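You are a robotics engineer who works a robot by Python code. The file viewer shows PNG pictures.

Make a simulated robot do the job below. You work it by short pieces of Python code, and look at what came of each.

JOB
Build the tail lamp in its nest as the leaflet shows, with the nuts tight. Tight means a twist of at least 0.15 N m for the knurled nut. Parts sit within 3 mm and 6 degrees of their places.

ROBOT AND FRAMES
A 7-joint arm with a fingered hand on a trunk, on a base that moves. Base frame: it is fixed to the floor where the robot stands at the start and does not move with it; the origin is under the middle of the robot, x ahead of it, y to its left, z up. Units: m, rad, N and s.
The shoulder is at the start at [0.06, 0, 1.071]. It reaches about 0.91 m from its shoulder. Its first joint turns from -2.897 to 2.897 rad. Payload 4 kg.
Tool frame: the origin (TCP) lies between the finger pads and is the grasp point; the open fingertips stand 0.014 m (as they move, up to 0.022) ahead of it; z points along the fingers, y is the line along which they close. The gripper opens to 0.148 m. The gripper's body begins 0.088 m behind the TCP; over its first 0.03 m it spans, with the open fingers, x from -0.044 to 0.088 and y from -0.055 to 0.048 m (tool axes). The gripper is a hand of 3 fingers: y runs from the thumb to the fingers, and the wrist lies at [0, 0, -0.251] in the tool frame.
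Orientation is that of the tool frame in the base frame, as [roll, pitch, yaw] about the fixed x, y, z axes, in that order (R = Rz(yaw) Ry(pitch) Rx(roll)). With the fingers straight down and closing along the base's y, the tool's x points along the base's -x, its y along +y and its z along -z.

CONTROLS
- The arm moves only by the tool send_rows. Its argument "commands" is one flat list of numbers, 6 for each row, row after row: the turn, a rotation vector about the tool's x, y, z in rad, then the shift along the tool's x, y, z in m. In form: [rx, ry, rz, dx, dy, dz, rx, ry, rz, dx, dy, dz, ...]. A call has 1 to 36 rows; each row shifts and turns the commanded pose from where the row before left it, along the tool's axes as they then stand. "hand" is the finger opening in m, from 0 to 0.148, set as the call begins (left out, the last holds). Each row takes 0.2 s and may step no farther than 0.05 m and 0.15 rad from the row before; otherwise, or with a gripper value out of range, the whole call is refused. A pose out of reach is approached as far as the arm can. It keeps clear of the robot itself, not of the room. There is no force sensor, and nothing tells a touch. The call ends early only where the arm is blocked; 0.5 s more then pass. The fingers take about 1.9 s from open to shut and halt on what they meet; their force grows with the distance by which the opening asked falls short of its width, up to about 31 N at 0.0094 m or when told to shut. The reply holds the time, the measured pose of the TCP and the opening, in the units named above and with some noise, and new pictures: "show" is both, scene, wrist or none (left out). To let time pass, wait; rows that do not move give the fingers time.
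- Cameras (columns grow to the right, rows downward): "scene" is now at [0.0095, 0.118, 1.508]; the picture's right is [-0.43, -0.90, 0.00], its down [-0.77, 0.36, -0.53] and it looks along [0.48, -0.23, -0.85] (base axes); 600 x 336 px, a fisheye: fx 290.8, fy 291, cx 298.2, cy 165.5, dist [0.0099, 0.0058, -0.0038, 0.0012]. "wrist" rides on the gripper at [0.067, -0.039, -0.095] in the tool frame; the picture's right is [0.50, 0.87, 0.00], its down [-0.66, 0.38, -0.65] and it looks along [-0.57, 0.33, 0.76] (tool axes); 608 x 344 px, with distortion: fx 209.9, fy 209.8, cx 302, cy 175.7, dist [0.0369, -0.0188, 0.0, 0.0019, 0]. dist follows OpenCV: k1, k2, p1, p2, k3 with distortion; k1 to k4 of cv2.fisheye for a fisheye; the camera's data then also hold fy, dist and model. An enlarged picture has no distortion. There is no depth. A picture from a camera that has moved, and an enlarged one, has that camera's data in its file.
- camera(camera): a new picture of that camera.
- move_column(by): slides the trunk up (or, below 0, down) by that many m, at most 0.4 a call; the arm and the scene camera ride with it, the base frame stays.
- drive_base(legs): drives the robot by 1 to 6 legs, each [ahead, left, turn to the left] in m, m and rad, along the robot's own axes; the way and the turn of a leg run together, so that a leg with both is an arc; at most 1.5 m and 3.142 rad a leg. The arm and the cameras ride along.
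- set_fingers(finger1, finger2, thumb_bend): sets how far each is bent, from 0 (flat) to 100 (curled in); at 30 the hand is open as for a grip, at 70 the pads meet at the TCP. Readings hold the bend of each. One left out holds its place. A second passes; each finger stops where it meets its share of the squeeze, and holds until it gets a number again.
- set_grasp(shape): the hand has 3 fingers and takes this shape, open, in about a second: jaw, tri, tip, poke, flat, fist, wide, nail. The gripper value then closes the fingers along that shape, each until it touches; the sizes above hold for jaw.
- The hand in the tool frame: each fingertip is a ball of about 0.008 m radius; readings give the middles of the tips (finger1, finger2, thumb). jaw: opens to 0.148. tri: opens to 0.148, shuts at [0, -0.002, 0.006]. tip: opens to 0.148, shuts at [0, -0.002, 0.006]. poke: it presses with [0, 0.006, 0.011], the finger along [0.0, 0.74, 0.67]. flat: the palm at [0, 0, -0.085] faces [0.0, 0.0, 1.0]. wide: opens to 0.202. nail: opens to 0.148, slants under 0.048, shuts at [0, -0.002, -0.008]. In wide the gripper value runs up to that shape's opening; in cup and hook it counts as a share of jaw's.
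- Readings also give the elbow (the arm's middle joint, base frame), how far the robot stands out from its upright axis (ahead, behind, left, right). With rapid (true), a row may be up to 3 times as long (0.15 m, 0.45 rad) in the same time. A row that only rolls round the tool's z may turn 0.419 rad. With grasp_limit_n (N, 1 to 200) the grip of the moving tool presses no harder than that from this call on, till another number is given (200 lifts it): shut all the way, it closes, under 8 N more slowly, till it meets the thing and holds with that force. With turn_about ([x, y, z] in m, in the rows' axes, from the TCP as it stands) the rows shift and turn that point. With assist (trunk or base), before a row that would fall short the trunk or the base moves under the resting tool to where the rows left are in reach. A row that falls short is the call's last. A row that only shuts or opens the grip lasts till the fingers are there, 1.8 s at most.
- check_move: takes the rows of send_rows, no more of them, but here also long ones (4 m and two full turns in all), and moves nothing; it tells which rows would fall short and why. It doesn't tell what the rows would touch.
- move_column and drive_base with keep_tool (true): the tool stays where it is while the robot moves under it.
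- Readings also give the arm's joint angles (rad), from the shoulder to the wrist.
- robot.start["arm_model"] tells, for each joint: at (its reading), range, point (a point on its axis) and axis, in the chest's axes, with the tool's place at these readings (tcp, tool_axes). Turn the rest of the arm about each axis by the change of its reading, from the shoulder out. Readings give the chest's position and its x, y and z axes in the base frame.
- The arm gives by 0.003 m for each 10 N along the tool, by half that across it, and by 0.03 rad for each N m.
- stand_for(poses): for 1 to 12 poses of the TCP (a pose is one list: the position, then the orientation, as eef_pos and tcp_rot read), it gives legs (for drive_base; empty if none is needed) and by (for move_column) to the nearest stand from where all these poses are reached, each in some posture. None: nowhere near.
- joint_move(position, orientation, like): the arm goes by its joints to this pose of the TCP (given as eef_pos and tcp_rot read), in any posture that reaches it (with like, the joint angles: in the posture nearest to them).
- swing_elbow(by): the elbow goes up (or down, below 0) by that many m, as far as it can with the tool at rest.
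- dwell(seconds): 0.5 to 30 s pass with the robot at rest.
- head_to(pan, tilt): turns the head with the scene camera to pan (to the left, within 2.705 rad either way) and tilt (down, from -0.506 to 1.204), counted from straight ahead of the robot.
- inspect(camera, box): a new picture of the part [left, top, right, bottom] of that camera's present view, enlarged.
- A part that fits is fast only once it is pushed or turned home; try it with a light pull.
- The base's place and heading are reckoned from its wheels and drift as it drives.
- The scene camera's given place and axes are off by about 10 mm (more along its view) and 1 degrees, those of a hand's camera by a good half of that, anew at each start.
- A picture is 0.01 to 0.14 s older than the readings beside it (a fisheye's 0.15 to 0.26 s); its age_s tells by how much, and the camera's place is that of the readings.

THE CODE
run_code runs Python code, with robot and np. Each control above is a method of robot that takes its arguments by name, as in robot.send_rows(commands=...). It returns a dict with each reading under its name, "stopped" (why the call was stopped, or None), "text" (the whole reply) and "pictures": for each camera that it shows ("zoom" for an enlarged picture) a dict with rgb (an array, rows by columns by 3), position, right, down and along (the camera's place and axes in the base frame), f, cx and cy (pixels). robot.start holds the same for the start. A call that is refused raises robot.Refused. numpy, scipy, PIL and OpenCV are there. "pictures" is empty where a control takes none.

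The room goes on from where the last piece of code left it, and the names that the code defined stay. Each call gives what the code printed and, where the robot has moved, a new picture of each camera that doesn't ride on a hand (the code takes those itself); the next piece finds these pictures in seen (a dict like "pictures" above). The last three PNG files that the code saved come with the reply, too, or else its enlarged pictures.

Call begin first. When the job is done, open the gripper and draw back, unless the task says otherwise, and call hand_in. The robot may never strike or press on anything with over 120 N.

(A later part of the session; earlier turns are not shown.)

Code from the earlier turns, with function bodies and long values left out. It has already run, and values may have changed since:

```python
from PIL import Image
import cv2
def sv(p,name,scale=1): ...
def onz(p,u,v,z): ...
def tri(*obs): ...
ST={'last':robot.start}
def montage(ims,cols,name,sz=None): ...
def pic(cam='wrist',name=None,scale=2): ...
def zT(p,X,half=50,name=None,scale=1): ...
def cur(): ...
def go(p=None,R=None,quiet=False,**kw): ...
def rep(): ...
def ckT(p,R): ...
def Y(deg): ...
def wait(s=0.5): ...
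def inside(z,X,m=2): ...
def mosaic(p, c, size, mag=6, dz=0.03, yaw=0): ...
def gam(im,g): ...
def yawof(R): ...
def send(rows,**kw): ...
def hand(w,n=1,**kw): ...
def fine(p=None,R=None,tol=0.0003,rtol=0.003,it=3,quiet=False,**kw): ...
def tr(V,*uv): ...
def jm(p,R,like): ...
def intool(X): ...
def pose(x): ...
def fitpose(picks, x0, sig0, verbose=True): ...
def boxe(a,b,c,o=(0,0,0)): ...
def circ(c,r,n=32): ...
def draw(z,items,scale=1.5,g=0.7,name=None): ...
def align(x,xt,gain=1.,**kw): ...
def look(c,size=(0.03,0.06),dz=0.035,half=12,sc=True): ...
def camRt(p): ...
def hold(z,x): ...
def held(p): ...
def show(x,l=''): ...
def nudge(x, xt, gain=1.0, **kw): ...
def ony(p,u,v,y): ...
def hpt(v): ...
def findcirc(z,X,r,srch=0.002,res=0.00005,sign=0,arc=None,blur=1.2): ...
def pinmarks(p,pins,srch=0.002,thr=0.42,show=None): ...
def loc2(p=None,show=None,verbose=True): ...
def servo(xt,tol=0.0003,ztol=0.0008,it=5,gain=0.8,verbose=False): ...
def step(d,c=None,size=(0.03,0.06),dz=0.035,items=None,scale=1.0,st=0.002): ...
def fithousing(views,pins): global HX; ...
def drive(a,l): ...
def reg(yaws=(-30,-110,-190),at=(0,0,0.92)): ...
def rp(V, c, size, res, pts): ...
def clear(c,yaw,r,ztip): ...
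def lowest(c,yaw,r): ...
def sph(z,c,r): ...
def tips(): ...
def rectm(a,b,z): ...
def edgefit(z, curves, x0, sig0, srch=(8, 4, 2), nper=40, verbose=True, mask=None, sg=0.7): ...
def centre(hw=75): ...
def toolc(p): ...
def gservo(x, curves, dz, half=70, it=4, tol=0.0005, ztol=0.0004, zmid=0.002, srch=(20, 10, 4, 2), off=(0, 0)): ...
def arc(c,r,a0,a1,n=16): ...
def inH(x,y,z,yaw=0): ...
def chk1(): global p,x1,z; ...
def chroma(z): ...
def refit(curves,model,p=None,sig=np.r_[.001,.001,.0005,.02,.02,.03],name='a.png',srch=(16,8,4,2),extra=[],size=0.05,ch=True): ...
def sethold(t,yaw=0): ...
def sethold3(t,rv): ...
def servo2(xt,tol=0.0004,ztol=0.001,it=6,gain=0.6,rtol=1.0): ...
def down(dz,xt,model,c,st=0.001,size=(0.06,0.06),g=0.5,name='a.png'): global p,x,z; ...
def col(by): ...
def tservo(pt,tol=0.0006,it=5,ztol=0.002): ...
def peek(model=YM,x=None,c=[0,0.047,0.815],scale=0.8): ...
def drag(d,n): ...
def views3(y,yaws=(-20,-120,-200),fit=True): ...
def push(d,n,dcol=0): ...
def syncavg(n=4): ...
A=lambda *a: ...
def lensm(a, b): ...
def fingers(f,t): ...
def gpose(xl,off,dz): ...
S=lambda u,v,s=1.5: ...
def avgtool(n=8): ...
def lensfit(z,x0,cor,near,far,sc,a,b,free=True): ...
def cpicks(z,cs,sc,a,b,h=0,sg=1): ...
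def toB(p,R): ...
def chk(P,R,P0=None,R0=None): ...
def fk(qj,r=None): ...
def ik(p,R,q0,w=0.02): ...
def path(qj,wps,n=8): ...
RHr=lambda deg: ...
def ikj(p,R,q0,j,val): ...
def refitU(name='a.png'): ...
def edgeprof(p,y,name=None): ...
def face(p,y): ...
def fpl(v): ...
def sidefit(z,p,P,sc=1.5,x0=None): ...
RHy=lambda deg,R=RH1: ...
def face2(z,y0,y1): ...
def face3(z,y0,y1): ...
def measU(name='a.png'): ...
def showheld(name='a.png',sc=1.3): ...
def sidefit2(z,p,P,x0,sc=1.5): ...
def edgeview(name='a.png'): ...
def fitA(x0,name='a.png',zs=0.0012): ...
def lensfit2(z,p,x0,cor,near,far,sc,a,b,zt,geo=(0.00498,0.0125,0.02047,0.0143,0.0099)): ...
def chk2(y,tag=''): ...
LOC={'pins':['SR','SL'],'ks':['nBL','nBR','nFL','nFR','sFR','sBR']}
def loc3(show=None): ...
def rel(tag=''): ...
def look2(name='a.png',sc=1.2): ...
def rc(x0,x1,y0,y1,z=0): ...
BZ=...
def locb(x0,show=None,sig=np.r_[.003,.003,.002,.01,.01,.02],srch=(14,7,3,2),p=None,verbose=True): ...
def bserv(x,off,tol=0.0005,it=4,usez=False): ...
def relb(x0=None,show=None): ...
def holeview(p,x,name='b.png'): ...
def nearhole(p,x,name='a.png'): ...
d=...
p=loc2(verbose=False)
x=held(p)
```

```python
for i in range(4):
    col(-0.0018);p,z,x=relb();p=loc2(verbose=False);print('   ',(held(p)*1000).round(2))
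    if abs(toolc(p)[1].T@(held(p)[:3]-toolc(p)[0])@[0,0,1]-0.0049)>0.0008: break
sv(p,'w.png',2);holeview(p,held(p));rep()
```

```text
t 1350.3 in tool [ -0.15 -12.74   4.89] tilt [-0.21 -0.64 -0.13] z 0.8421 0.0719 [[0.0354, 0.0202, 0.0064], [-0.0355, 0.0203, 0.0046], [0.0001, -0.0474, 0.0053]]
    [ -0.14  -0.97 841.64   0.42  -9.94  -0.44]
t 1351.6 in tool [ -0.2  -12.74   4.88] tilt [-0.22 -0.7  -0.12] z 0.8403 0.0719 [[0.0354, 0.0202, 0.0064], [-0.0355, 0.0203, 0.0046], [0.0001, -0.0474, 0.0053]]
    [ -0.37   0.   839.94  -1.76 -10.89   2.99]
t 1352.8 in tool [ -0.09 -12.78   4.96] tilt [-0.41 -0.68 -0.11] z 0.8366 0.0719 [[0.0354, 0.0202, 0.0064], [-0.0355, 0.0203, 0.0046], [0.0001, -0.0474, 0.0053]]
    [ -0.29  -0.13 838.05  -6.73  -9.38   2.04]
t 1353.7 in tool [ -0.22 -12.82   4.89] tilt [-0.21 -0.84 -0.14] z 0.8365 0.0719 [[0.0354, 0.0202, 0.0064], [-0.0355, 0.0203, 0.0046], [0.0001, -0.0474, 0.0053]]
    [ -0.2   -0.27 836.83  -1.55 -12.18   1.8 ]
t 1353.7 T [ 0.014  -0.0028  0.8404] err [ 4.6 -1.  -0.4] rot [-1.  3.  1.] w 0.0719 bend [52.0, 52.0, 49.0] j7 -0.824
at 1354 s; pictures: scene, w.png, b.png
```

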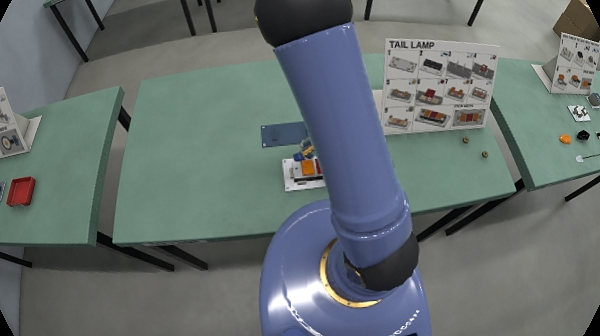

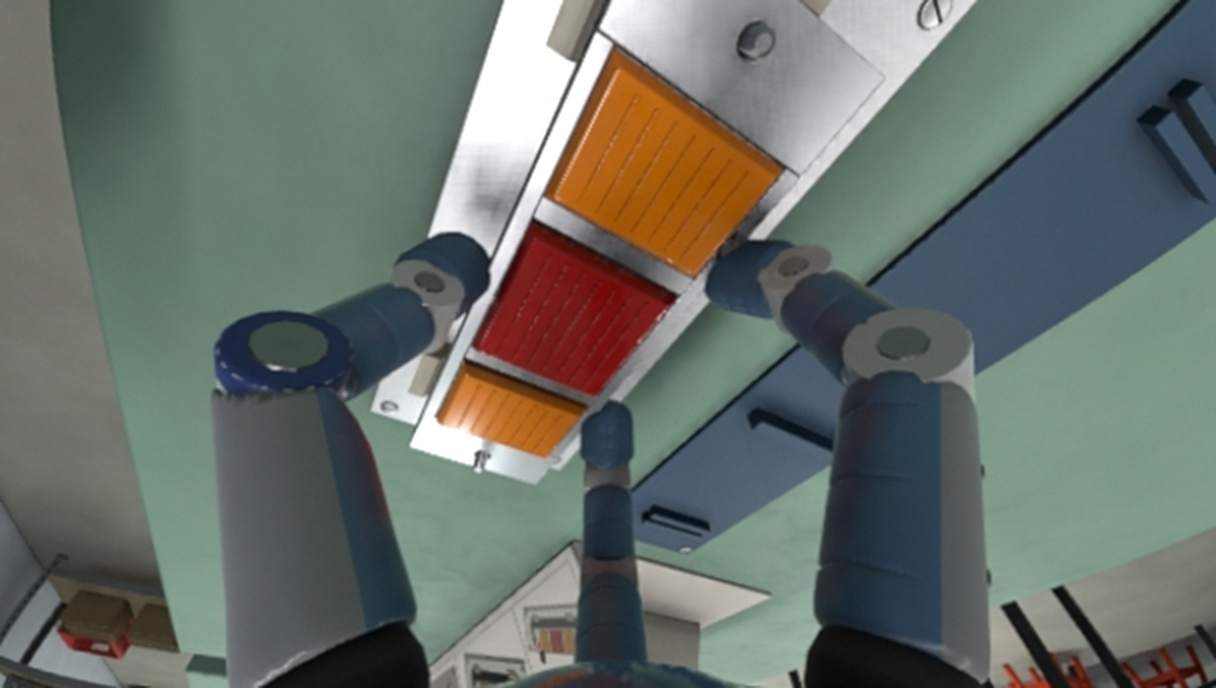

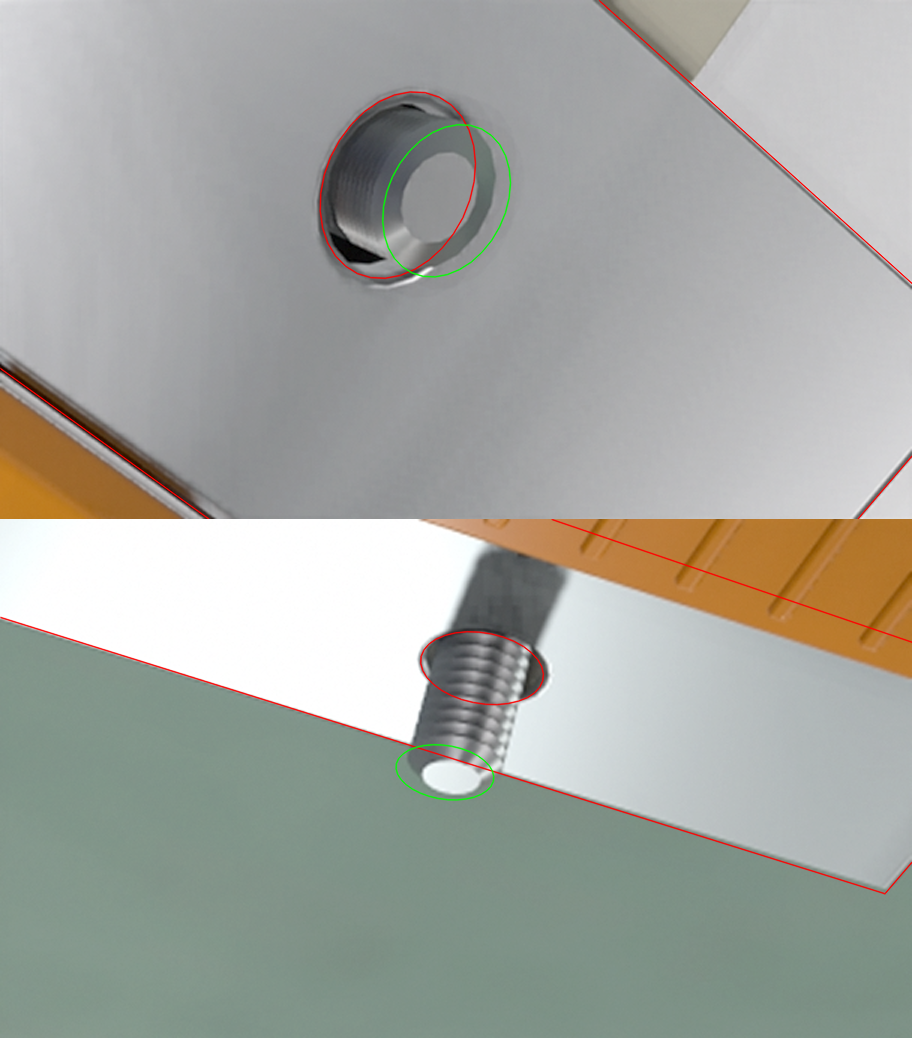

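```python
for i in range(2):
    col(-0.0012);p,z,x=relb();p=loc2(verbose=False);print('   ',(held(p)*1000).round(2))
for w in (0.078,0.09):
    r=hand(w,n=3);r=wait(0.5);print(w,r['gripper_width'],r['fingertips'])
p,z,x=locb(held(p),show='b.png');rep()
```

```text
t 1354.8 in tool [ -0.32 -12.88   4.97] tilt [-0.28 -0.64 -0.09] z 0.8357 0.0718 [[0.0354, 0.0202, 0.0064], [-0.0355, 0.0203, 0.0046], [0.0001, -0.0474, 0.0053]]
    [  0.26  -0.02 835.86  -1.9   -8.63   0.44]
t 1355.7 in tool [ -0.37 -12.9    4.44] tilt [-0.27 -0.5  -0.08] z 0.8348 0.0718 [[0.0354, 0.0202, 0.0064], [-0.0355, 0.0203, 0.0046], [0.0001, -0.0474, 0.0053]]
    [ -0.1   -1.28 835.07  -0.08  -5.98   1.49]
0.078 0.0774 [[0.0378, 0.0209, 0.0066], [-0.0389, 0.021, 0.005], [-0.0007, -0.0502, 0.0054]]
0.09 0.0893 [[0.0462, 0.0256, 0.006], [-0.045, 0.0256, 0.005], [0.0, -0.0532, 0.0064]]
  marks ['nFR'] corr [ 0.2  0.5  0.   0.3 -0.1  0.2] res [0.01]
edge fit [ -0.25  -1.51 834.6 ] [-0.13 -0.44  0.15] n 1270 med 0.38 in 0.86
t 1359.0 T [ 0.0132 -0.0024  0.8395] err [ 3.8 -0.6  1.1] rot [-0.  2.  1.] w 0.0893 bend [46.0, 46.0, 46.0] j7 -0.831
at 1359 s; pictures: scene, b.png
```

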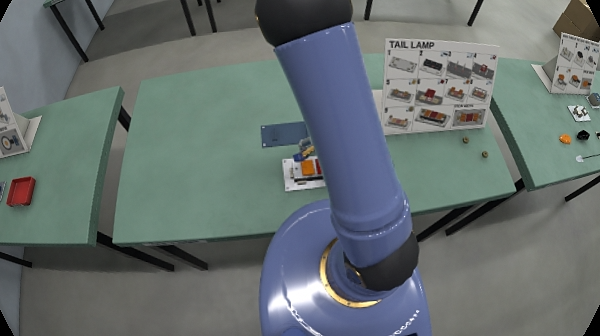

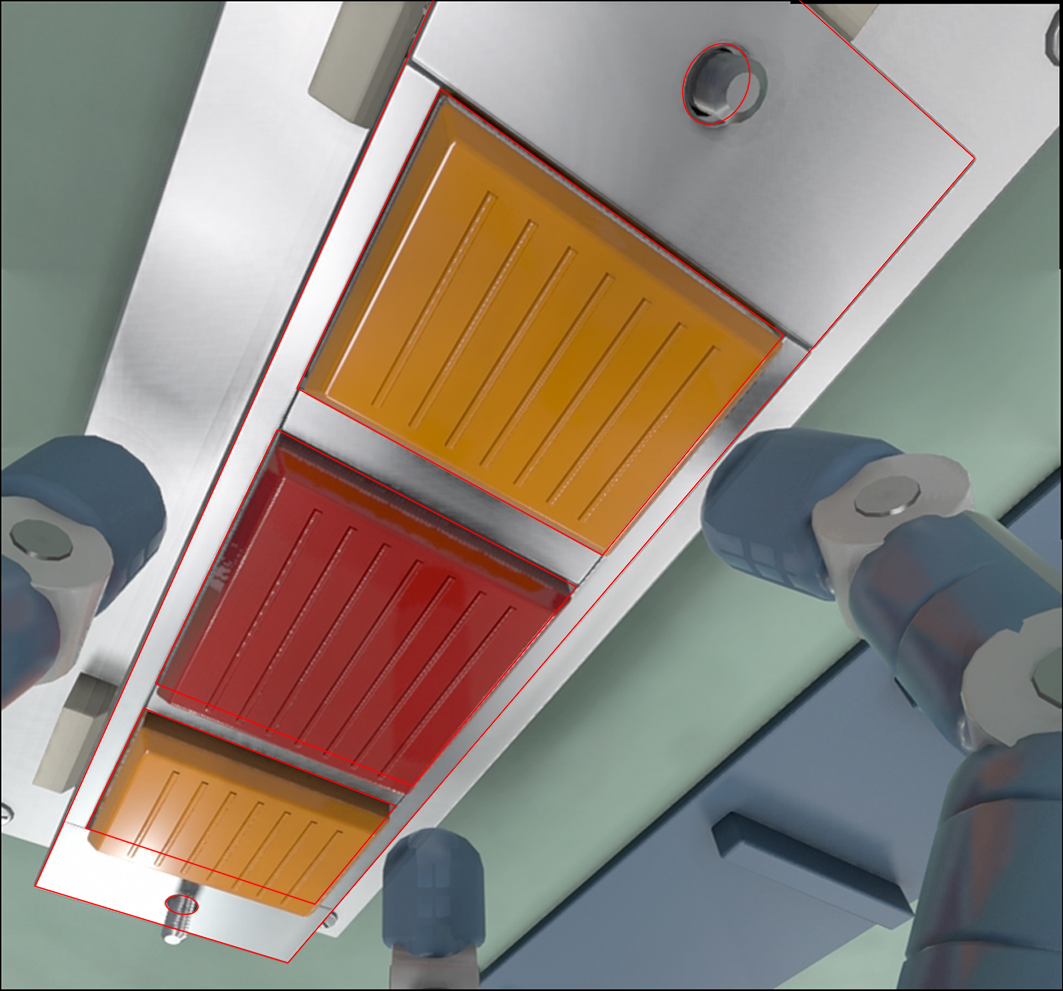

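```python
col(0.02);go(cur()[0]+[0,0,0.02],step=0.01);hand(0.148,n=4)
go((0.04,0,0.875),Y(-30));wait()
LOC['pins']=['SL','SR']
p=loc2(show='a.png');z=mosaic(p,(0,0,0.825),(0.19,0.065),mag=5,dz=0.02)
XB=edgefit(z,BZ[:1]+BZ[4:],np.r_[-0.0004,-0.0004,0.8346,0,0,0],np.r_[.002,.002,.002,.02,.02,.02],srch=(8,4,2))
go((0.075,0,0.875),Y(-30));wait();go((0.06,0,0.86),Y(-30));wait();p2=loc2()
sv(z,'b.png',1);sv(p2,'w.png',2)
```

```text
t 1361.1 T [ 0.0119 -0.0027  0.8778] err [ 2.5 -0.9 -0.6] rot [6. 1. 0.] w 0.0893 bend [46.0, 46.0, 46.0] j7 -0.74
t 1365.2 T [ 0.0431 -0.0006  0.874 ] err [ 3.1 -0.6 -1. ] rot [3. 3. 1.] w 0.148 bend [30.0, 30.0, 30.0] j7 -1.496
  marks ['SR'] corr [ 0.1  0.3  0.2  0.3 -0.2  0.1] res [0.]
edge fit [ -0.51  -0.35 835.37] [-0.13 -1.04  0.  ] n 647 med 0.46 in 0.86
t 1366.3 T [ 0.0782 -0.0018  0.8734] err [ 3.2 -1.8 -1.6] rot [ 5.  6. -1.] w 0.148 bend [30.0, 30.0, 30.0] j7 -1.461
t 1367.3 T [ 0.064  -0.0016  0.859 ] err [ 4.  -1.6 -1. ] rot [1. 3. 0.] w 0.148 bend [30.0, 30.0, 30.0] j7 -1.496
  marks ['SL', 'SR'] corr [ 0.6 -0.4  2.3  0.7 -0.5 -1.1] res [0.01 0.02]
at 1368 s; pictures: scene, a.png, w.png
```

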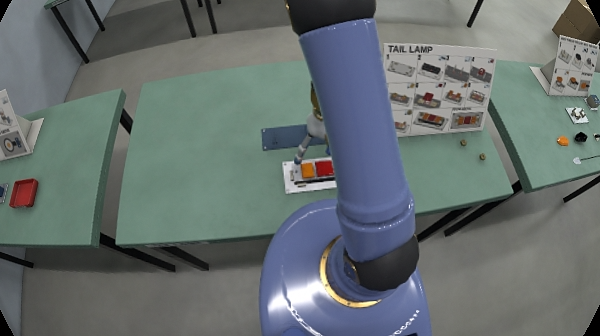

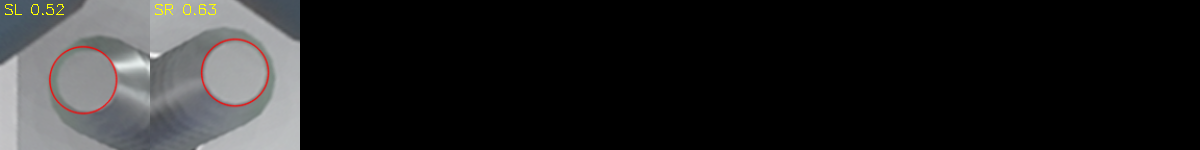

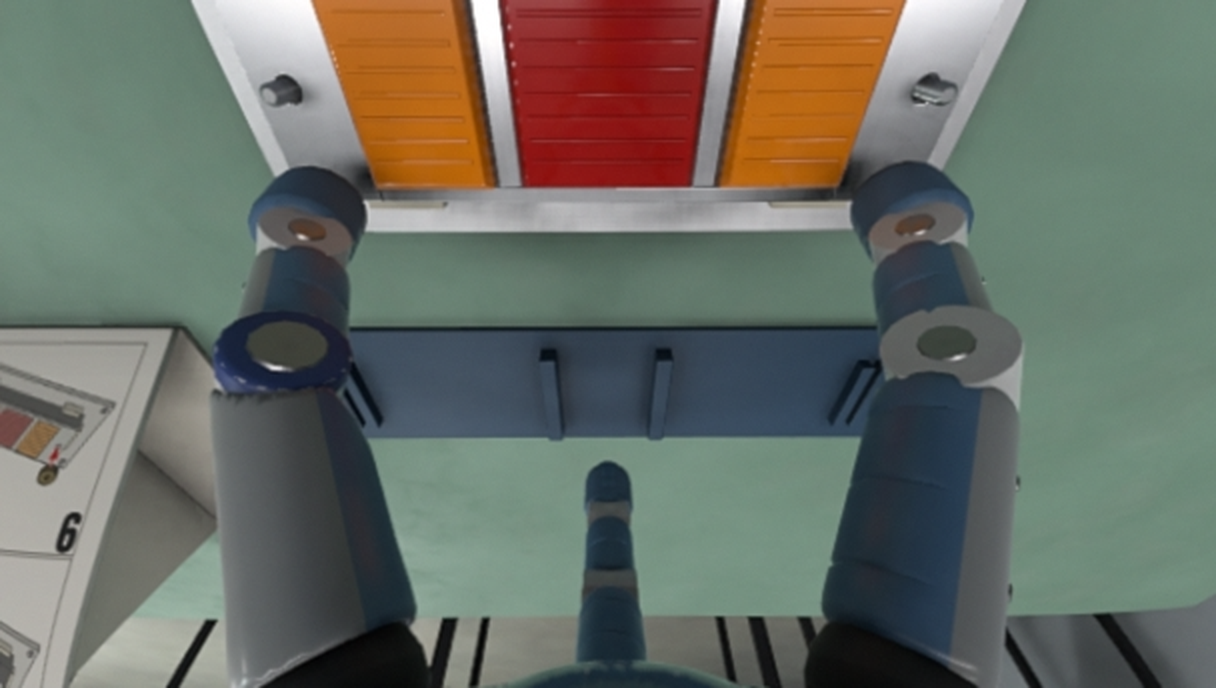

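```python
go((0.06,0,0.88),Y(-30),quiet=True);go((-0.02,0,0.875),Y(-30));wait()
p=loc2();z1=mosaic(p,(0,0,0.822),(0.19,0.065),mag=5,dz=0.02)
go((0.0,0,0.89),Y(-120),quiet=True);go((0.07,0,0.89),Y(-210));go((0.07,0,0.865),Y(-210));wait()
p=loc2();z2=mosaic(p,(0,0,0.822),(0.19,0.065),mag=6,dz=0.02)
Image.fromarray(gam(z1['rgb'],0.7)).save('a.png');Image.fromarray(gam(cv2.resize(z2['rgb'],None,fx=1.3,fy=1.3,interpolation=cv2.INTER_CUBIC),0.7)).save('b.png')
for z in (z1,z2): XB=edgefit(z,BZ[:1],np.r_[-0.0004,-0.0004,0.8346,0,0,0],np.r_[.002,.002,.002,.02,.02,.02],srch=(8,4,2))
```

```text
t 1369.5 T [-0.0171 -0.0007  0.8732] err [ 2.9 -0.7 -1.8] rot [3. 2. 0.] w 0.148 bend [30.0, 30.0, 30.0] j7 -1.562
  marks ['nBL', 'nBR', 'SL', 'SR'] corr [-2.4 -2.4  2.1  0.9 -0.4 -0.5] res [0.1  0.18 0.06 0.12]
t 1375.8 T [ 0.0737 -0.0004  0.8918] err [ 3.7 -0.4  1.8] rot [-0.  3.  1.] w 0.148 bend [30.0, 30.0, 30.0] j7 1.18
t 1376.5 T [0.0733 0.0012 0.8631] err [ 3.3  1.2 -1.9] rot [-0.  3.  5.] w 0.148 bend [30.0, 30.0, 30.0] j7 1.133
  marks ['nBL', 'nBR'] corr [-0.1 -0.6  2.3 -0.3  0.1 -0.3] res [0.03 0.03]
edge fit [ -0.44  -0.36 835.24] [-0.12 -0.46 -0.15] n 632 med 0.35 in 0.98
edge fit [ -0.14  -0.55 835.65] [-0.03  0.6   0.11] n 517 med 0.28 in 0.97
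at 1377 s; pictures: scene, a.png, b.png
```

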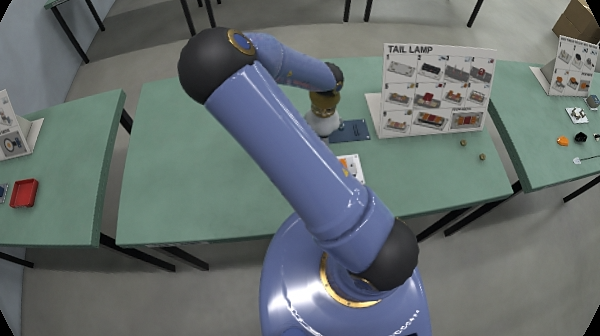

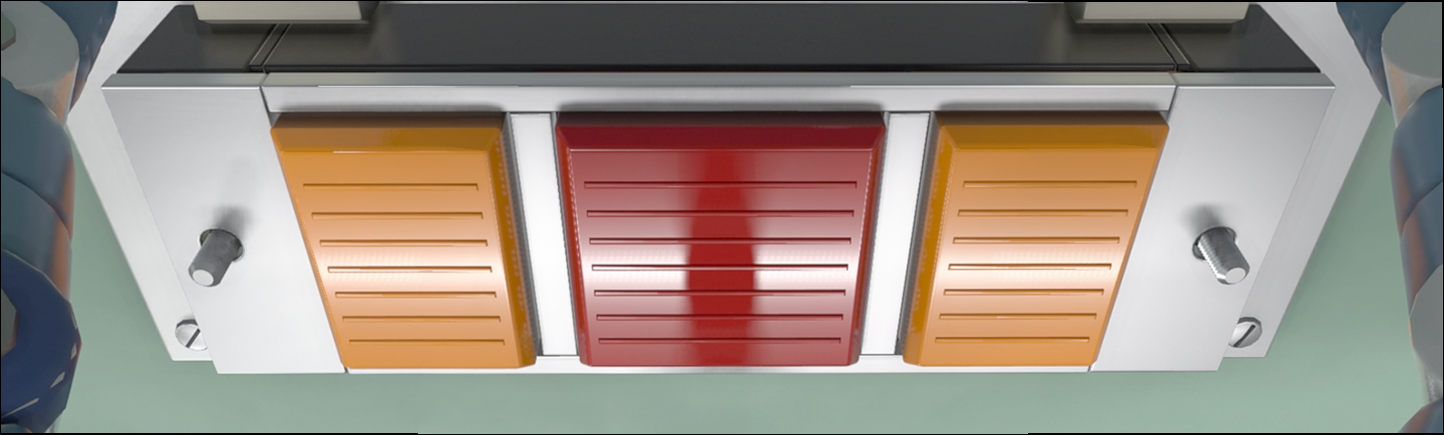

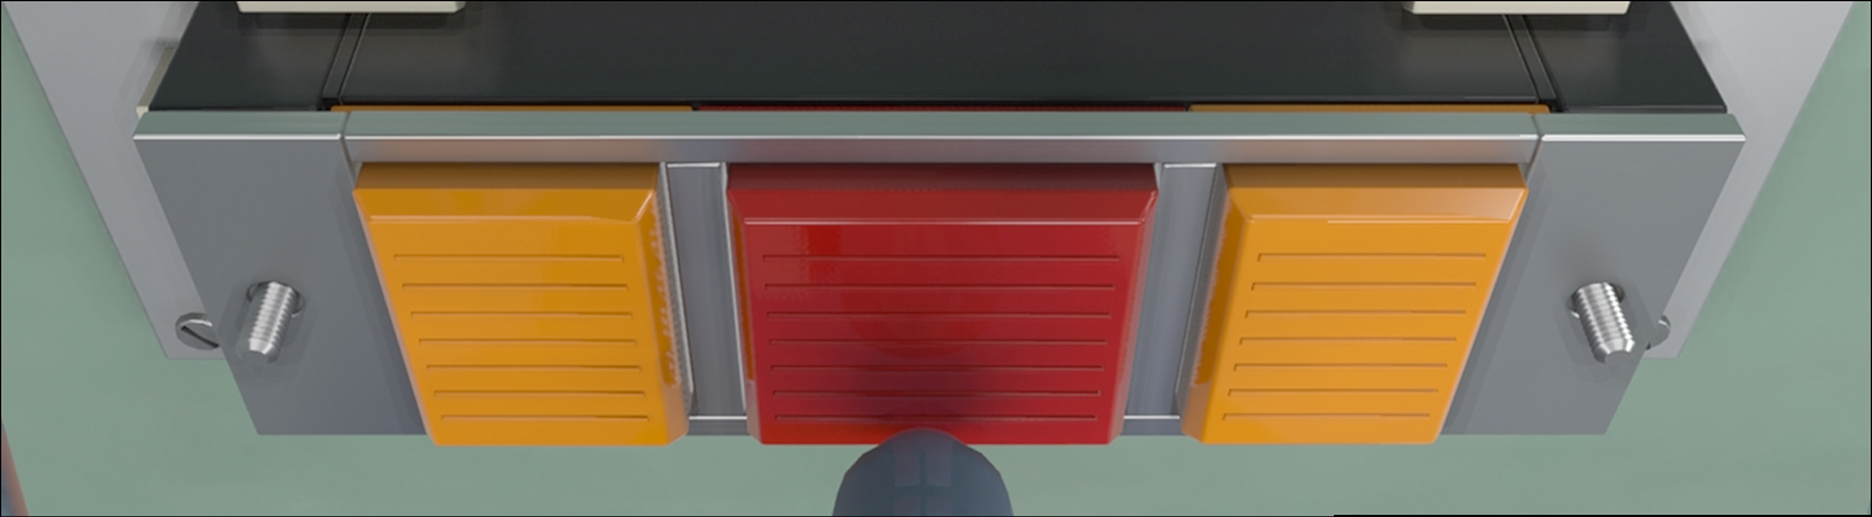

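```python
go((0.05,0,0.90),Y(-200),quiet=True);go((0.0,0,0.91),Y(-90))
for P,yw in (((0.05,-0.505,0.80),-90),((0.05,-0.505,0.80),-30),((-0.01,-0.56,0.80),-90),((-0.03,-0.47,0.9),-90)):
    print(ckT(P,Y(yw)))
print(ST['last']['trunk travel left (down, up)'],ST['last']['joint angles'],ST['last']['elbow'])
go((-0.02,-0.2,0.91),Y(-90));go((-0.02,-0.45,0.90),Y(-90));wait()
print(ST['last']['joint angles'],ST['last']['elbow'])
pN1=pic('wrist','w.png')
```

```text
t 1381.3 T [ 0.0049 -0.0006  0.912 ] err [ 4.9 -0.6  2. ] rot [-3.  3.  5.] w 0.148 bend [30.0, 30.0, 30.0] j7 -0.6
every row is in reach
every row is in reach
every row is in reach
every row is in reach
[-0.578, 0.012] [-0.693, 0.452, -0.745, 2.405, 0.677, 0.49, -0.6] [0.3619, -0.0144, 1.4342]
t 1383.0 T [-0.0153 -0.1984  0.9116] err [4.7 1.6 1.6] rot [2. 2. 2.] w 0.148 bend [30.0, 30.0, 30.0] j7 -1.204
t 1384.9 T [-0.0147 -0.4512  0.9038] err [ 5.3 -1.2  3.8] rot [2. 4. 0.] w 0.148 bend [30.0, 30.0, 30.0] j7 -1.454
[0.565, 0.916, -0.682, 1.548, 0.675, 0.925, -1.456] [0.3961, -0.288, 1.3265]
at 1385 s; pictures: scene, w.png
```

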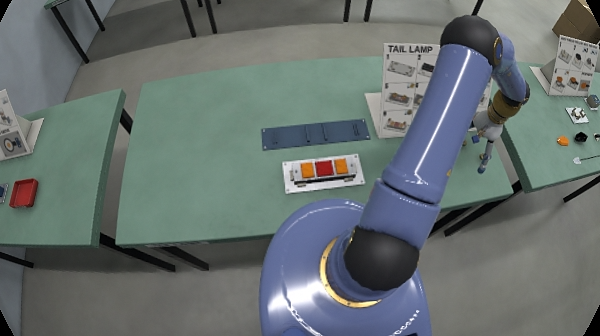

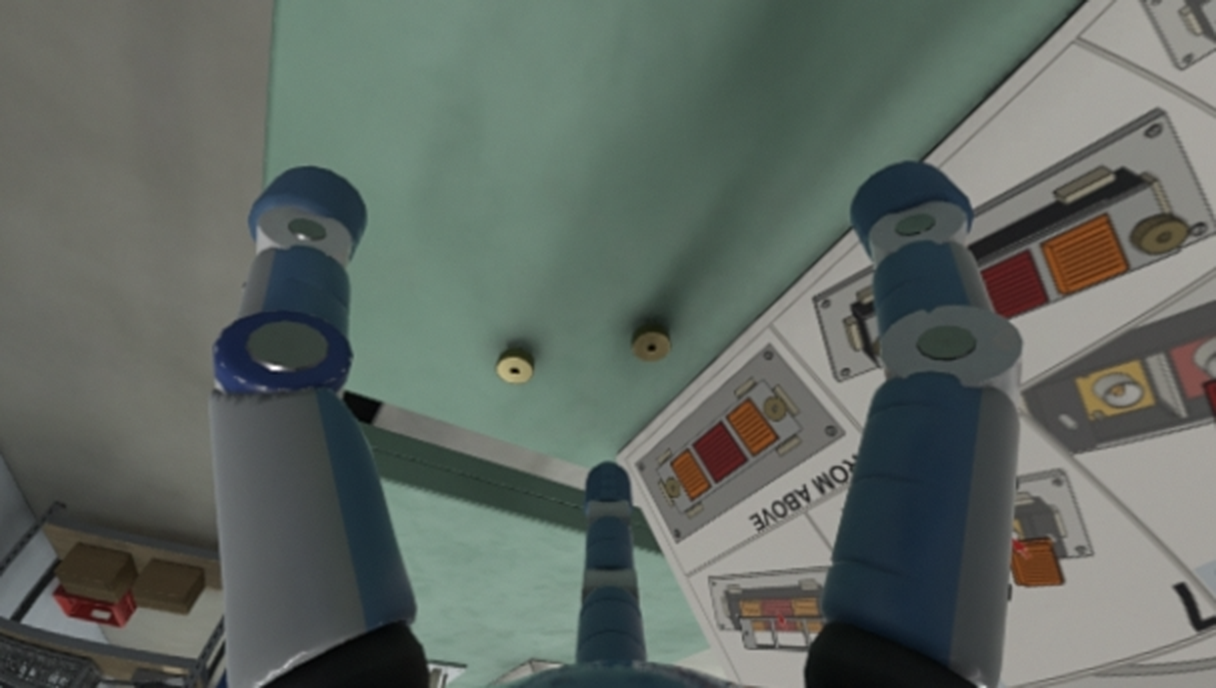

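```python
N1=onz(pN1,651/2,345/2,0.809);N2=onz(pN1,515/2,368/2,0.809);print(N1,N2)
za=zT(pN1,N1,25);zb=zT(pN1,N2,25)
zl=robot.inspect(camera='wrist',box=[470,40,608,160])['pictures']['zoom'];Image.fromarray(gam(zl['rgb'][::-1,::-1],0.8)).resize((zl['rgb'].shape[1]*2,zl['rgb'].shape[0]*2)).save('c.png')
go((-0.02,-0.52,0.86),Y(-30));wait();pN2=pic('wrist')
zc=zT(pN2,N1,35);zd=zT(pN2,N2,35)
montage([gam(q['rgb'],0.7) for q in (za,zb,zc,zd)],2,'a.png',(760,430));sv(pN2,'w.png',2)
```

```text
[ 0.0461 -0.5033  0.809 ] [-0.0167 -0.5616  0.809 ]
t 1387.6 T [-0.0145 -0.5195  0.8618] err [5.5 0.5 1.8] rot [-2.  6.  3.] w 0.148 bend [30.0, 30.0, 30.0] j7 -2.384
at 1388 s; pictures: scene, c.png, a.png, w.png
```

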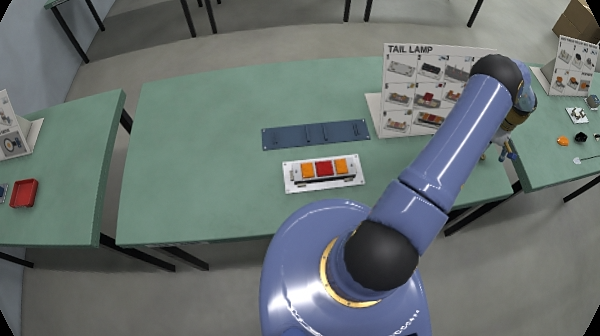

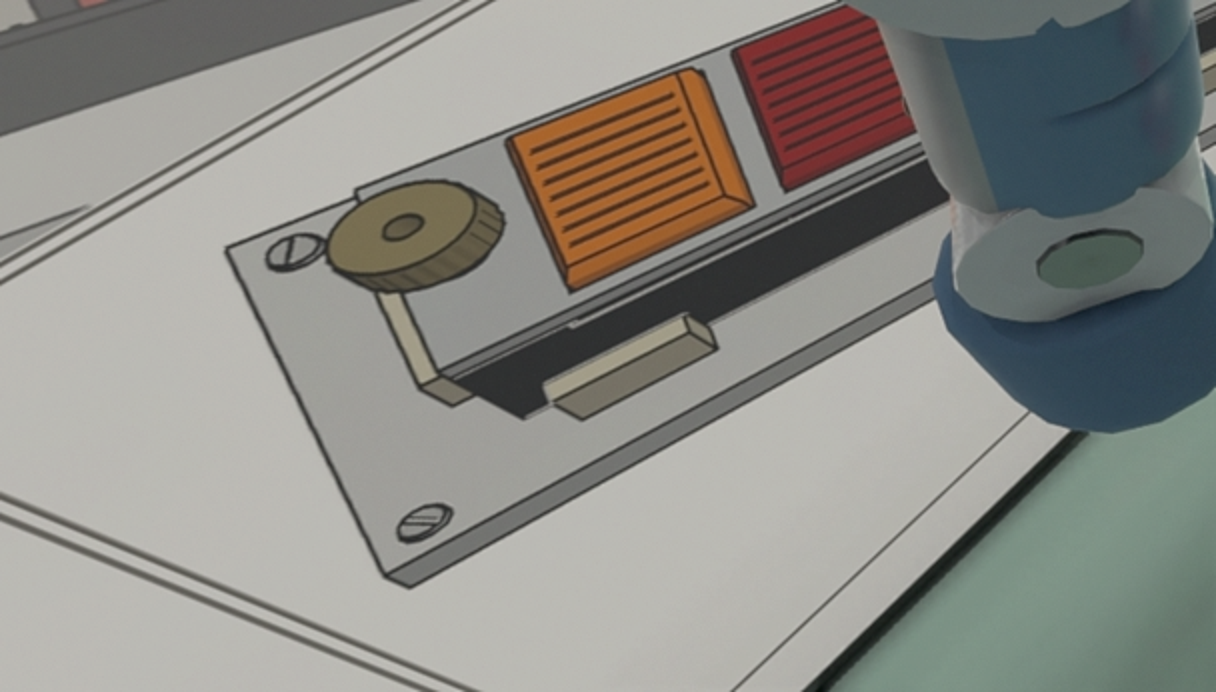

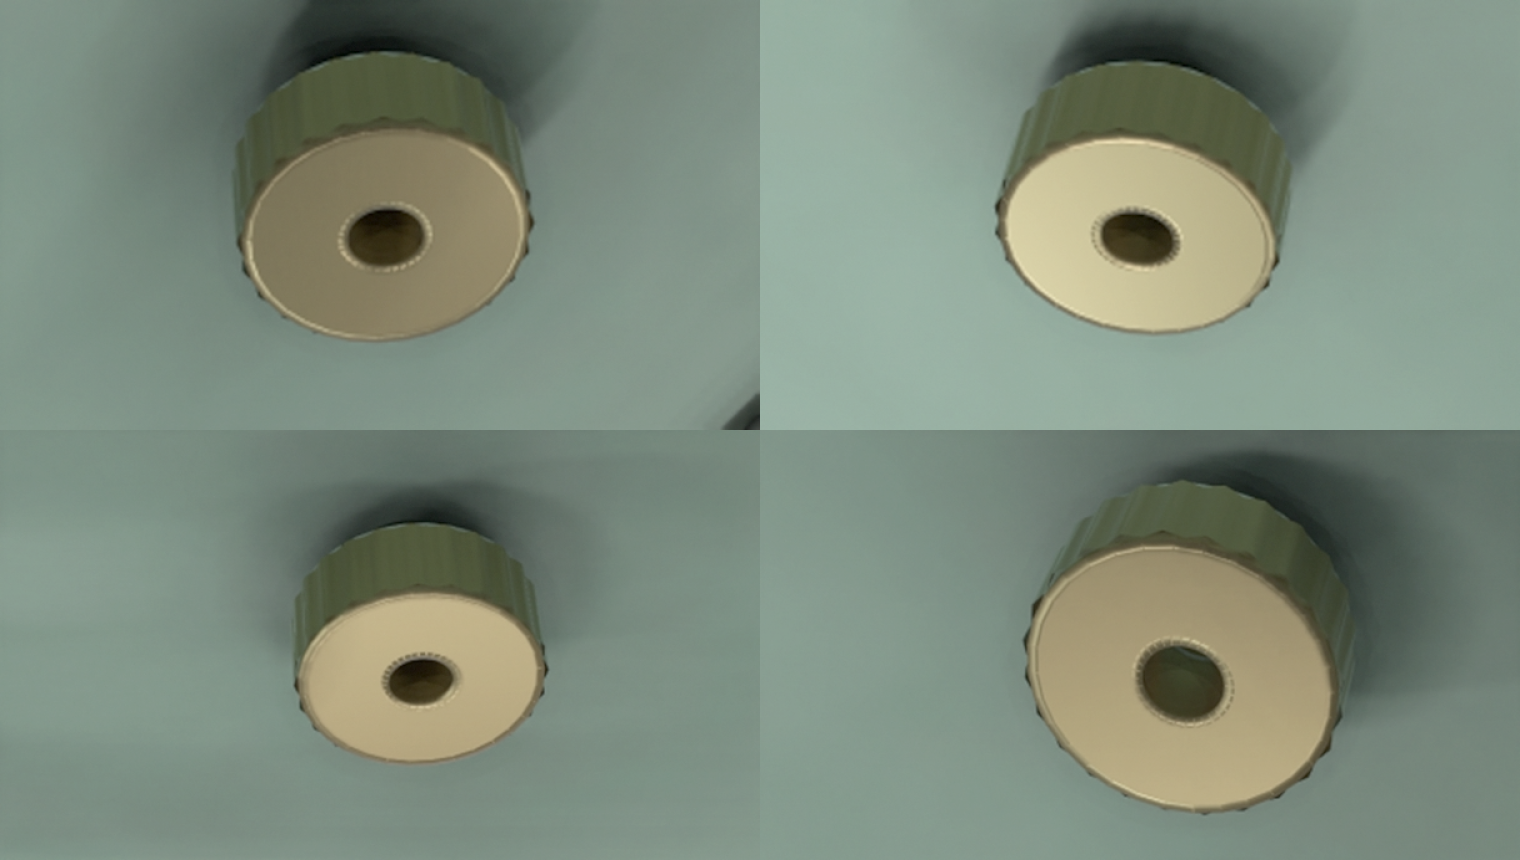

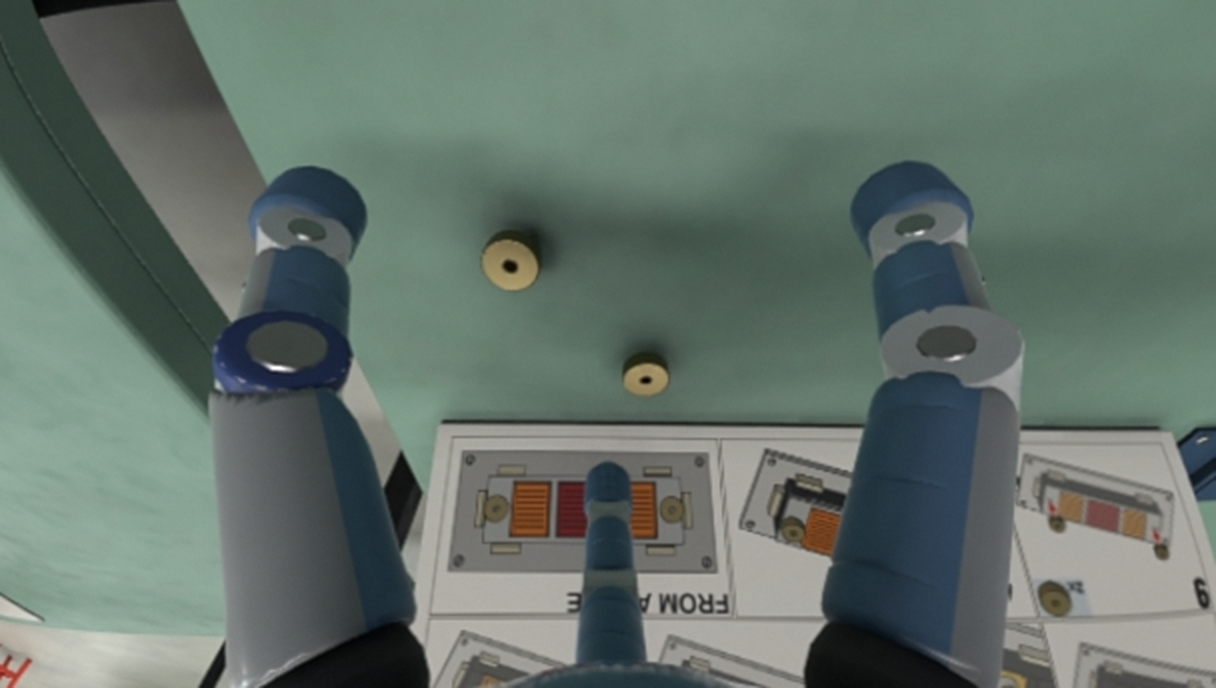

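```python
k=608/760;k2=za['rgb'].shape[1]/760;print(za['rgb'].shape)
U=lambda z,u,v:((u+.5)*z['rgb'].shape[1]/760-.5,(v+.5)*z['rgb'].shape[0]/430-.5)
try:
    print(tri([(za,*U(za,386,237)),(zc,*U(zc,421,680-430))]));print(tri([(zb,*U(zb,1137-760,238)),(zd,*U(zd,1184-760,682-430))]))
except Exception as e: print(e)
zl=robot.inspect(camera='wrist',box=[500,215,608,315])['pictures']['zoom'];Image.fromarray(gam(zl['rgb'][::-1,::-1],0.8)).resize((zl['rgb'].shape[1]*2,zl['rgb'].shape[0]*2)).save('c.png')
```

```text
(346, 608, 3)
not enough values to unpack (expected 3, got 2)
at 1388 s; pictures: c.png
```

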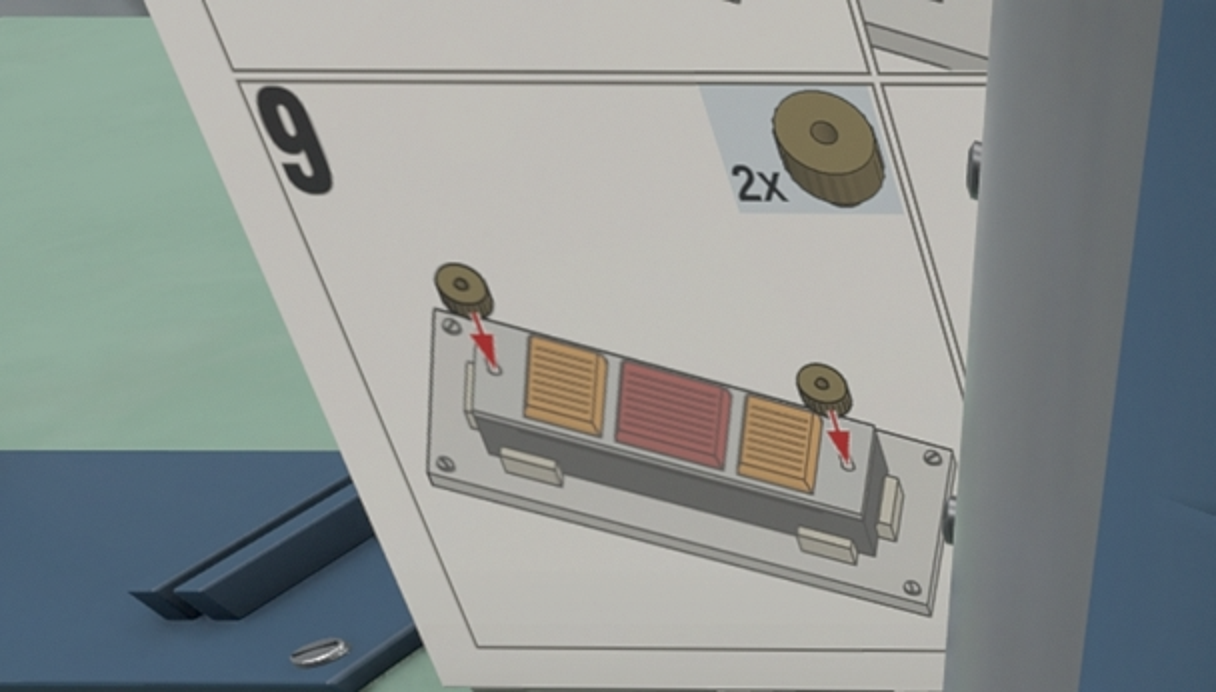

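```python
N1,e1=tri((za,*U(za,386,237)),(zc,*U(zc,421,680-430)));N2,e2=tri((zb,*U(zb,1137-760,238)),(zd,*U(zd,1184-760,682-430)));print(N1,e1,N2,e2)
go((-0.09,-0.51,0.85),Y(-30));go((-0.09,-0.51,0.83),Y(-30));wait();pN3=pic('wrist','w.png')
ze=zT(pN3,N1-[0,0,0.007],25);zf=zT(pN3,N2-[0,0,0.007],35)
montage([gam(q['rgb'],0.6) for q in (ze,zf)],1,'a.png',(1216,692))
```

```text
[ 0.0438 -0.5004  0.816 ] [0.0001 0.0001] [-0.0176 -0.557   0.8163] [0.0001 0.0001]
t 1388.9 T [-0.0847 -0.5101  0.8534] err [ 5.3 -0.1  3.4] rot [-5.  1. -1.] w 0.148 bend [30.0, 30.0, 30.0] j7 -2.532
t 1389.5 T [-0.0855 -0.5133  0.8337] err [ 4.5 -3.3  3.7] rot [-2.  6.  0.] w 0.148 bend [30.0, 30.0, 30.0] j7 -2.532
at 1390 s; pictures: scene, w.png, a.png
```

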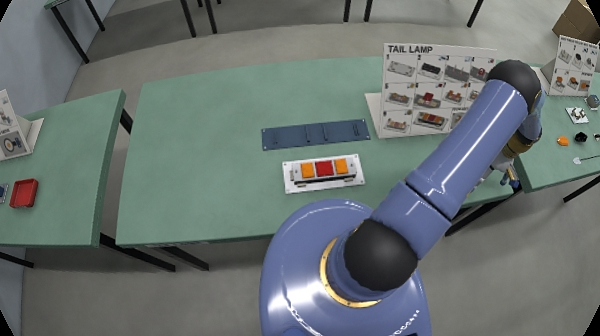

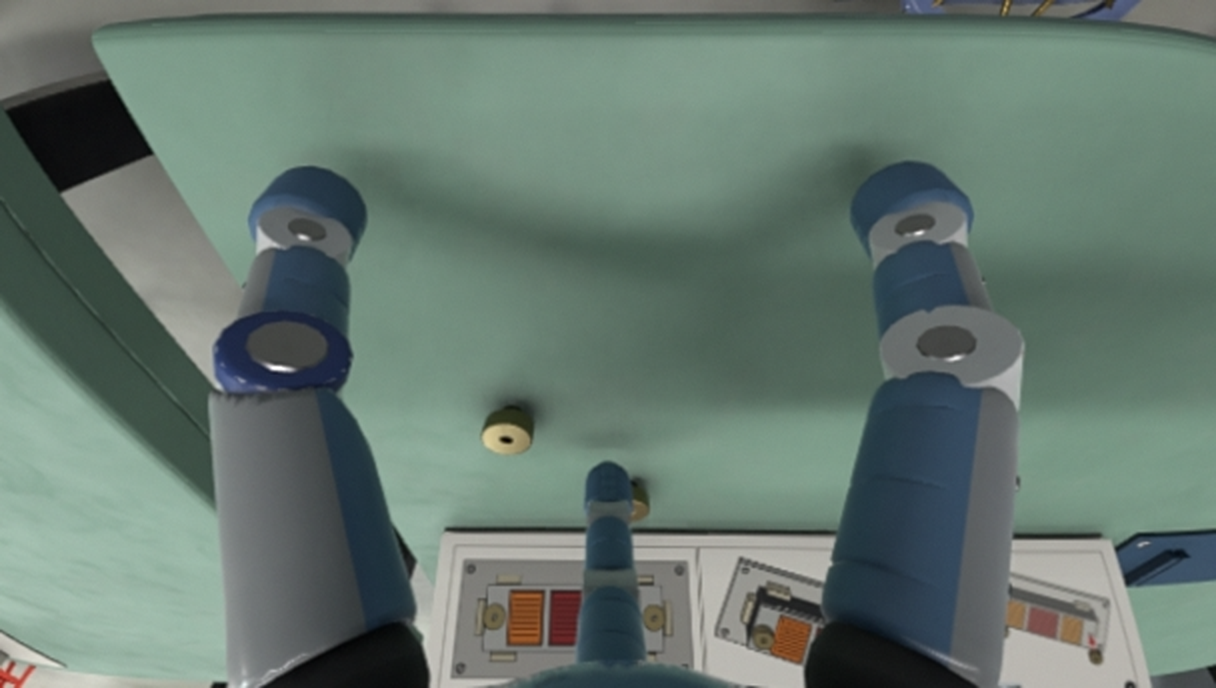

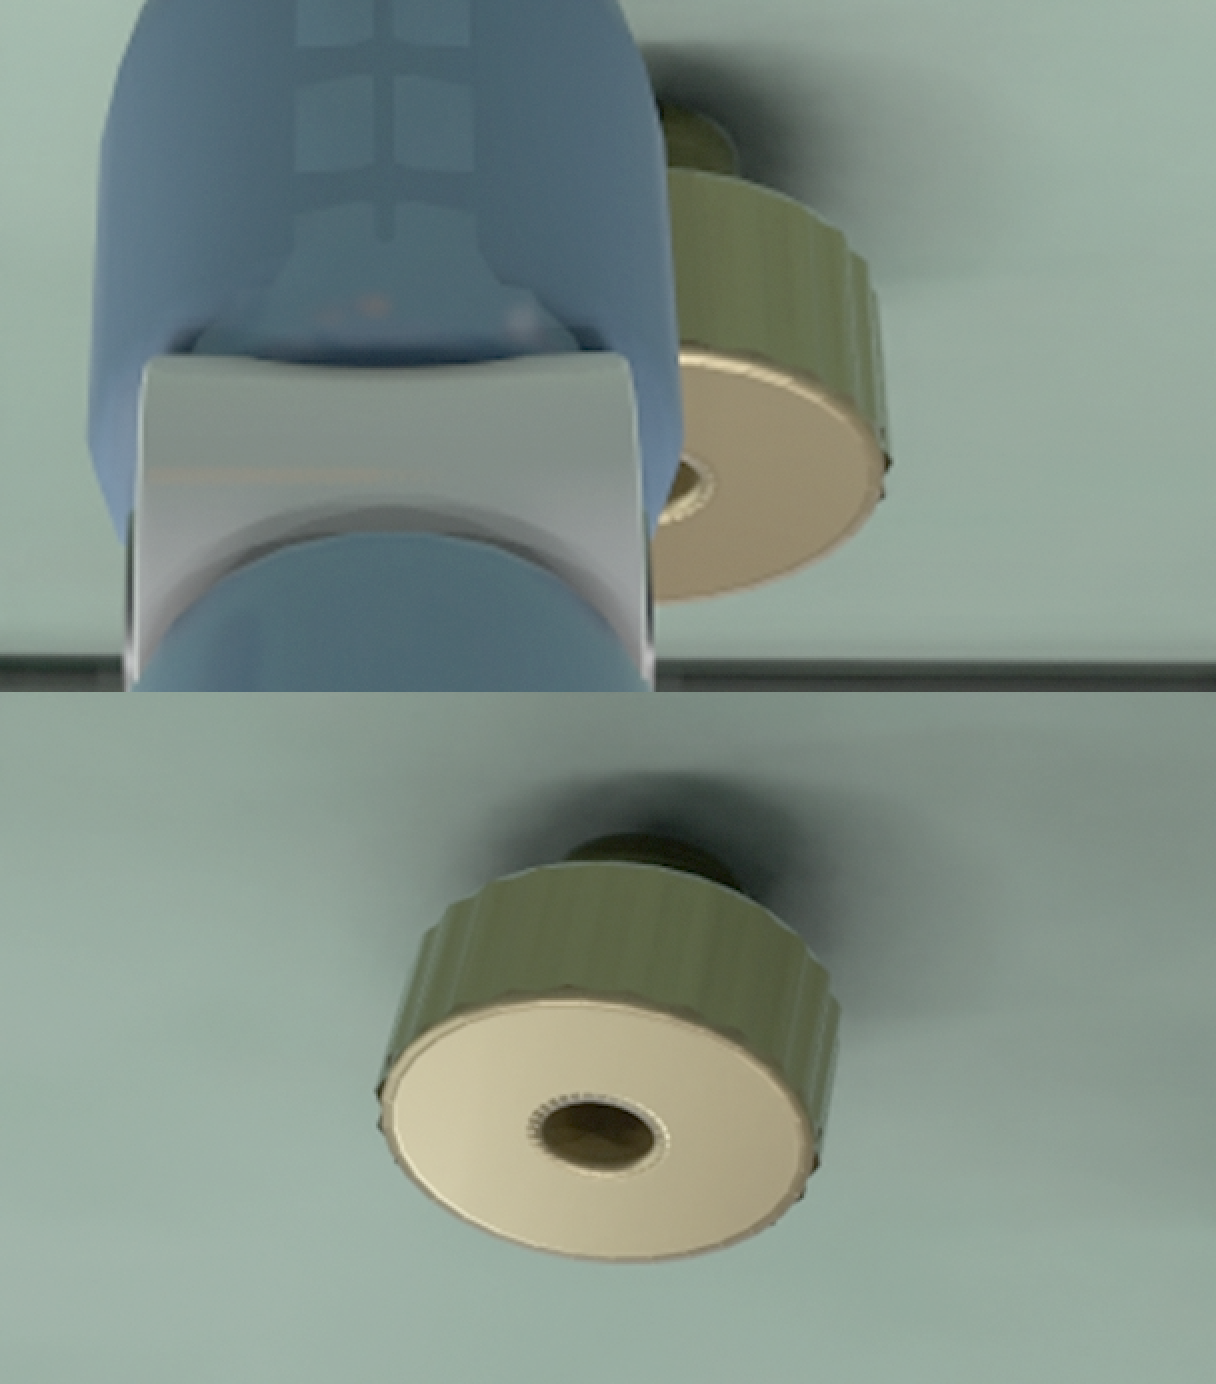

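```python
V=lambda u,v:((u+.5)/2-.5,(v+.5)/2-.5)
N2b,e=tri((zb,*U(zb,1137-760,238)),(zd,*U(zd,1184-760,682-430)),(zf,*V(599,1135-692)));print(N2b,e)
def NUT(r=0.01,hk=0.008,rc_=0.005,H=0.016): return [circ((0,0,0),r),circ((0,0,0),0.0027),circ((0,0,-hk),r),circ((0,0,-H),rc_)]
ims=[]
for z in (zb,zd,zf):
    x=edgefit(z,[circ((0,0,0),0.0027),circ((0,0,0),0.0098)],np.r_[N2b,0,0,0],np.r_[.002,.002,1e-5,1e-5,1e-5,1e-5],srch=(10,4,2))
    ims.append(draw(z,[(NUT(),x,(255,0,0))],scale=1.5,g=0.6))
Image.fromarray(np.vstack(ims)).save('a.png')
```

```text
[-0.0177 -0.5567  0.8161] [0.0004 0.0002 0.0006]
edge fit [ -17.71 -556.28  816.1 ] [-0.  0.  0.] n 62 med 0.74 in 0.68
edge fit [ -17.41 -556.48  816.1 ] [-0. -0.  0.] n 61 med 0.45 in 0.74
edge fit [ -17.94 -556.74  816.1 ] [ 0. -0.  0.] n 76 med 0.7 in 0.64
at 1390 s; pictures: a.png
```

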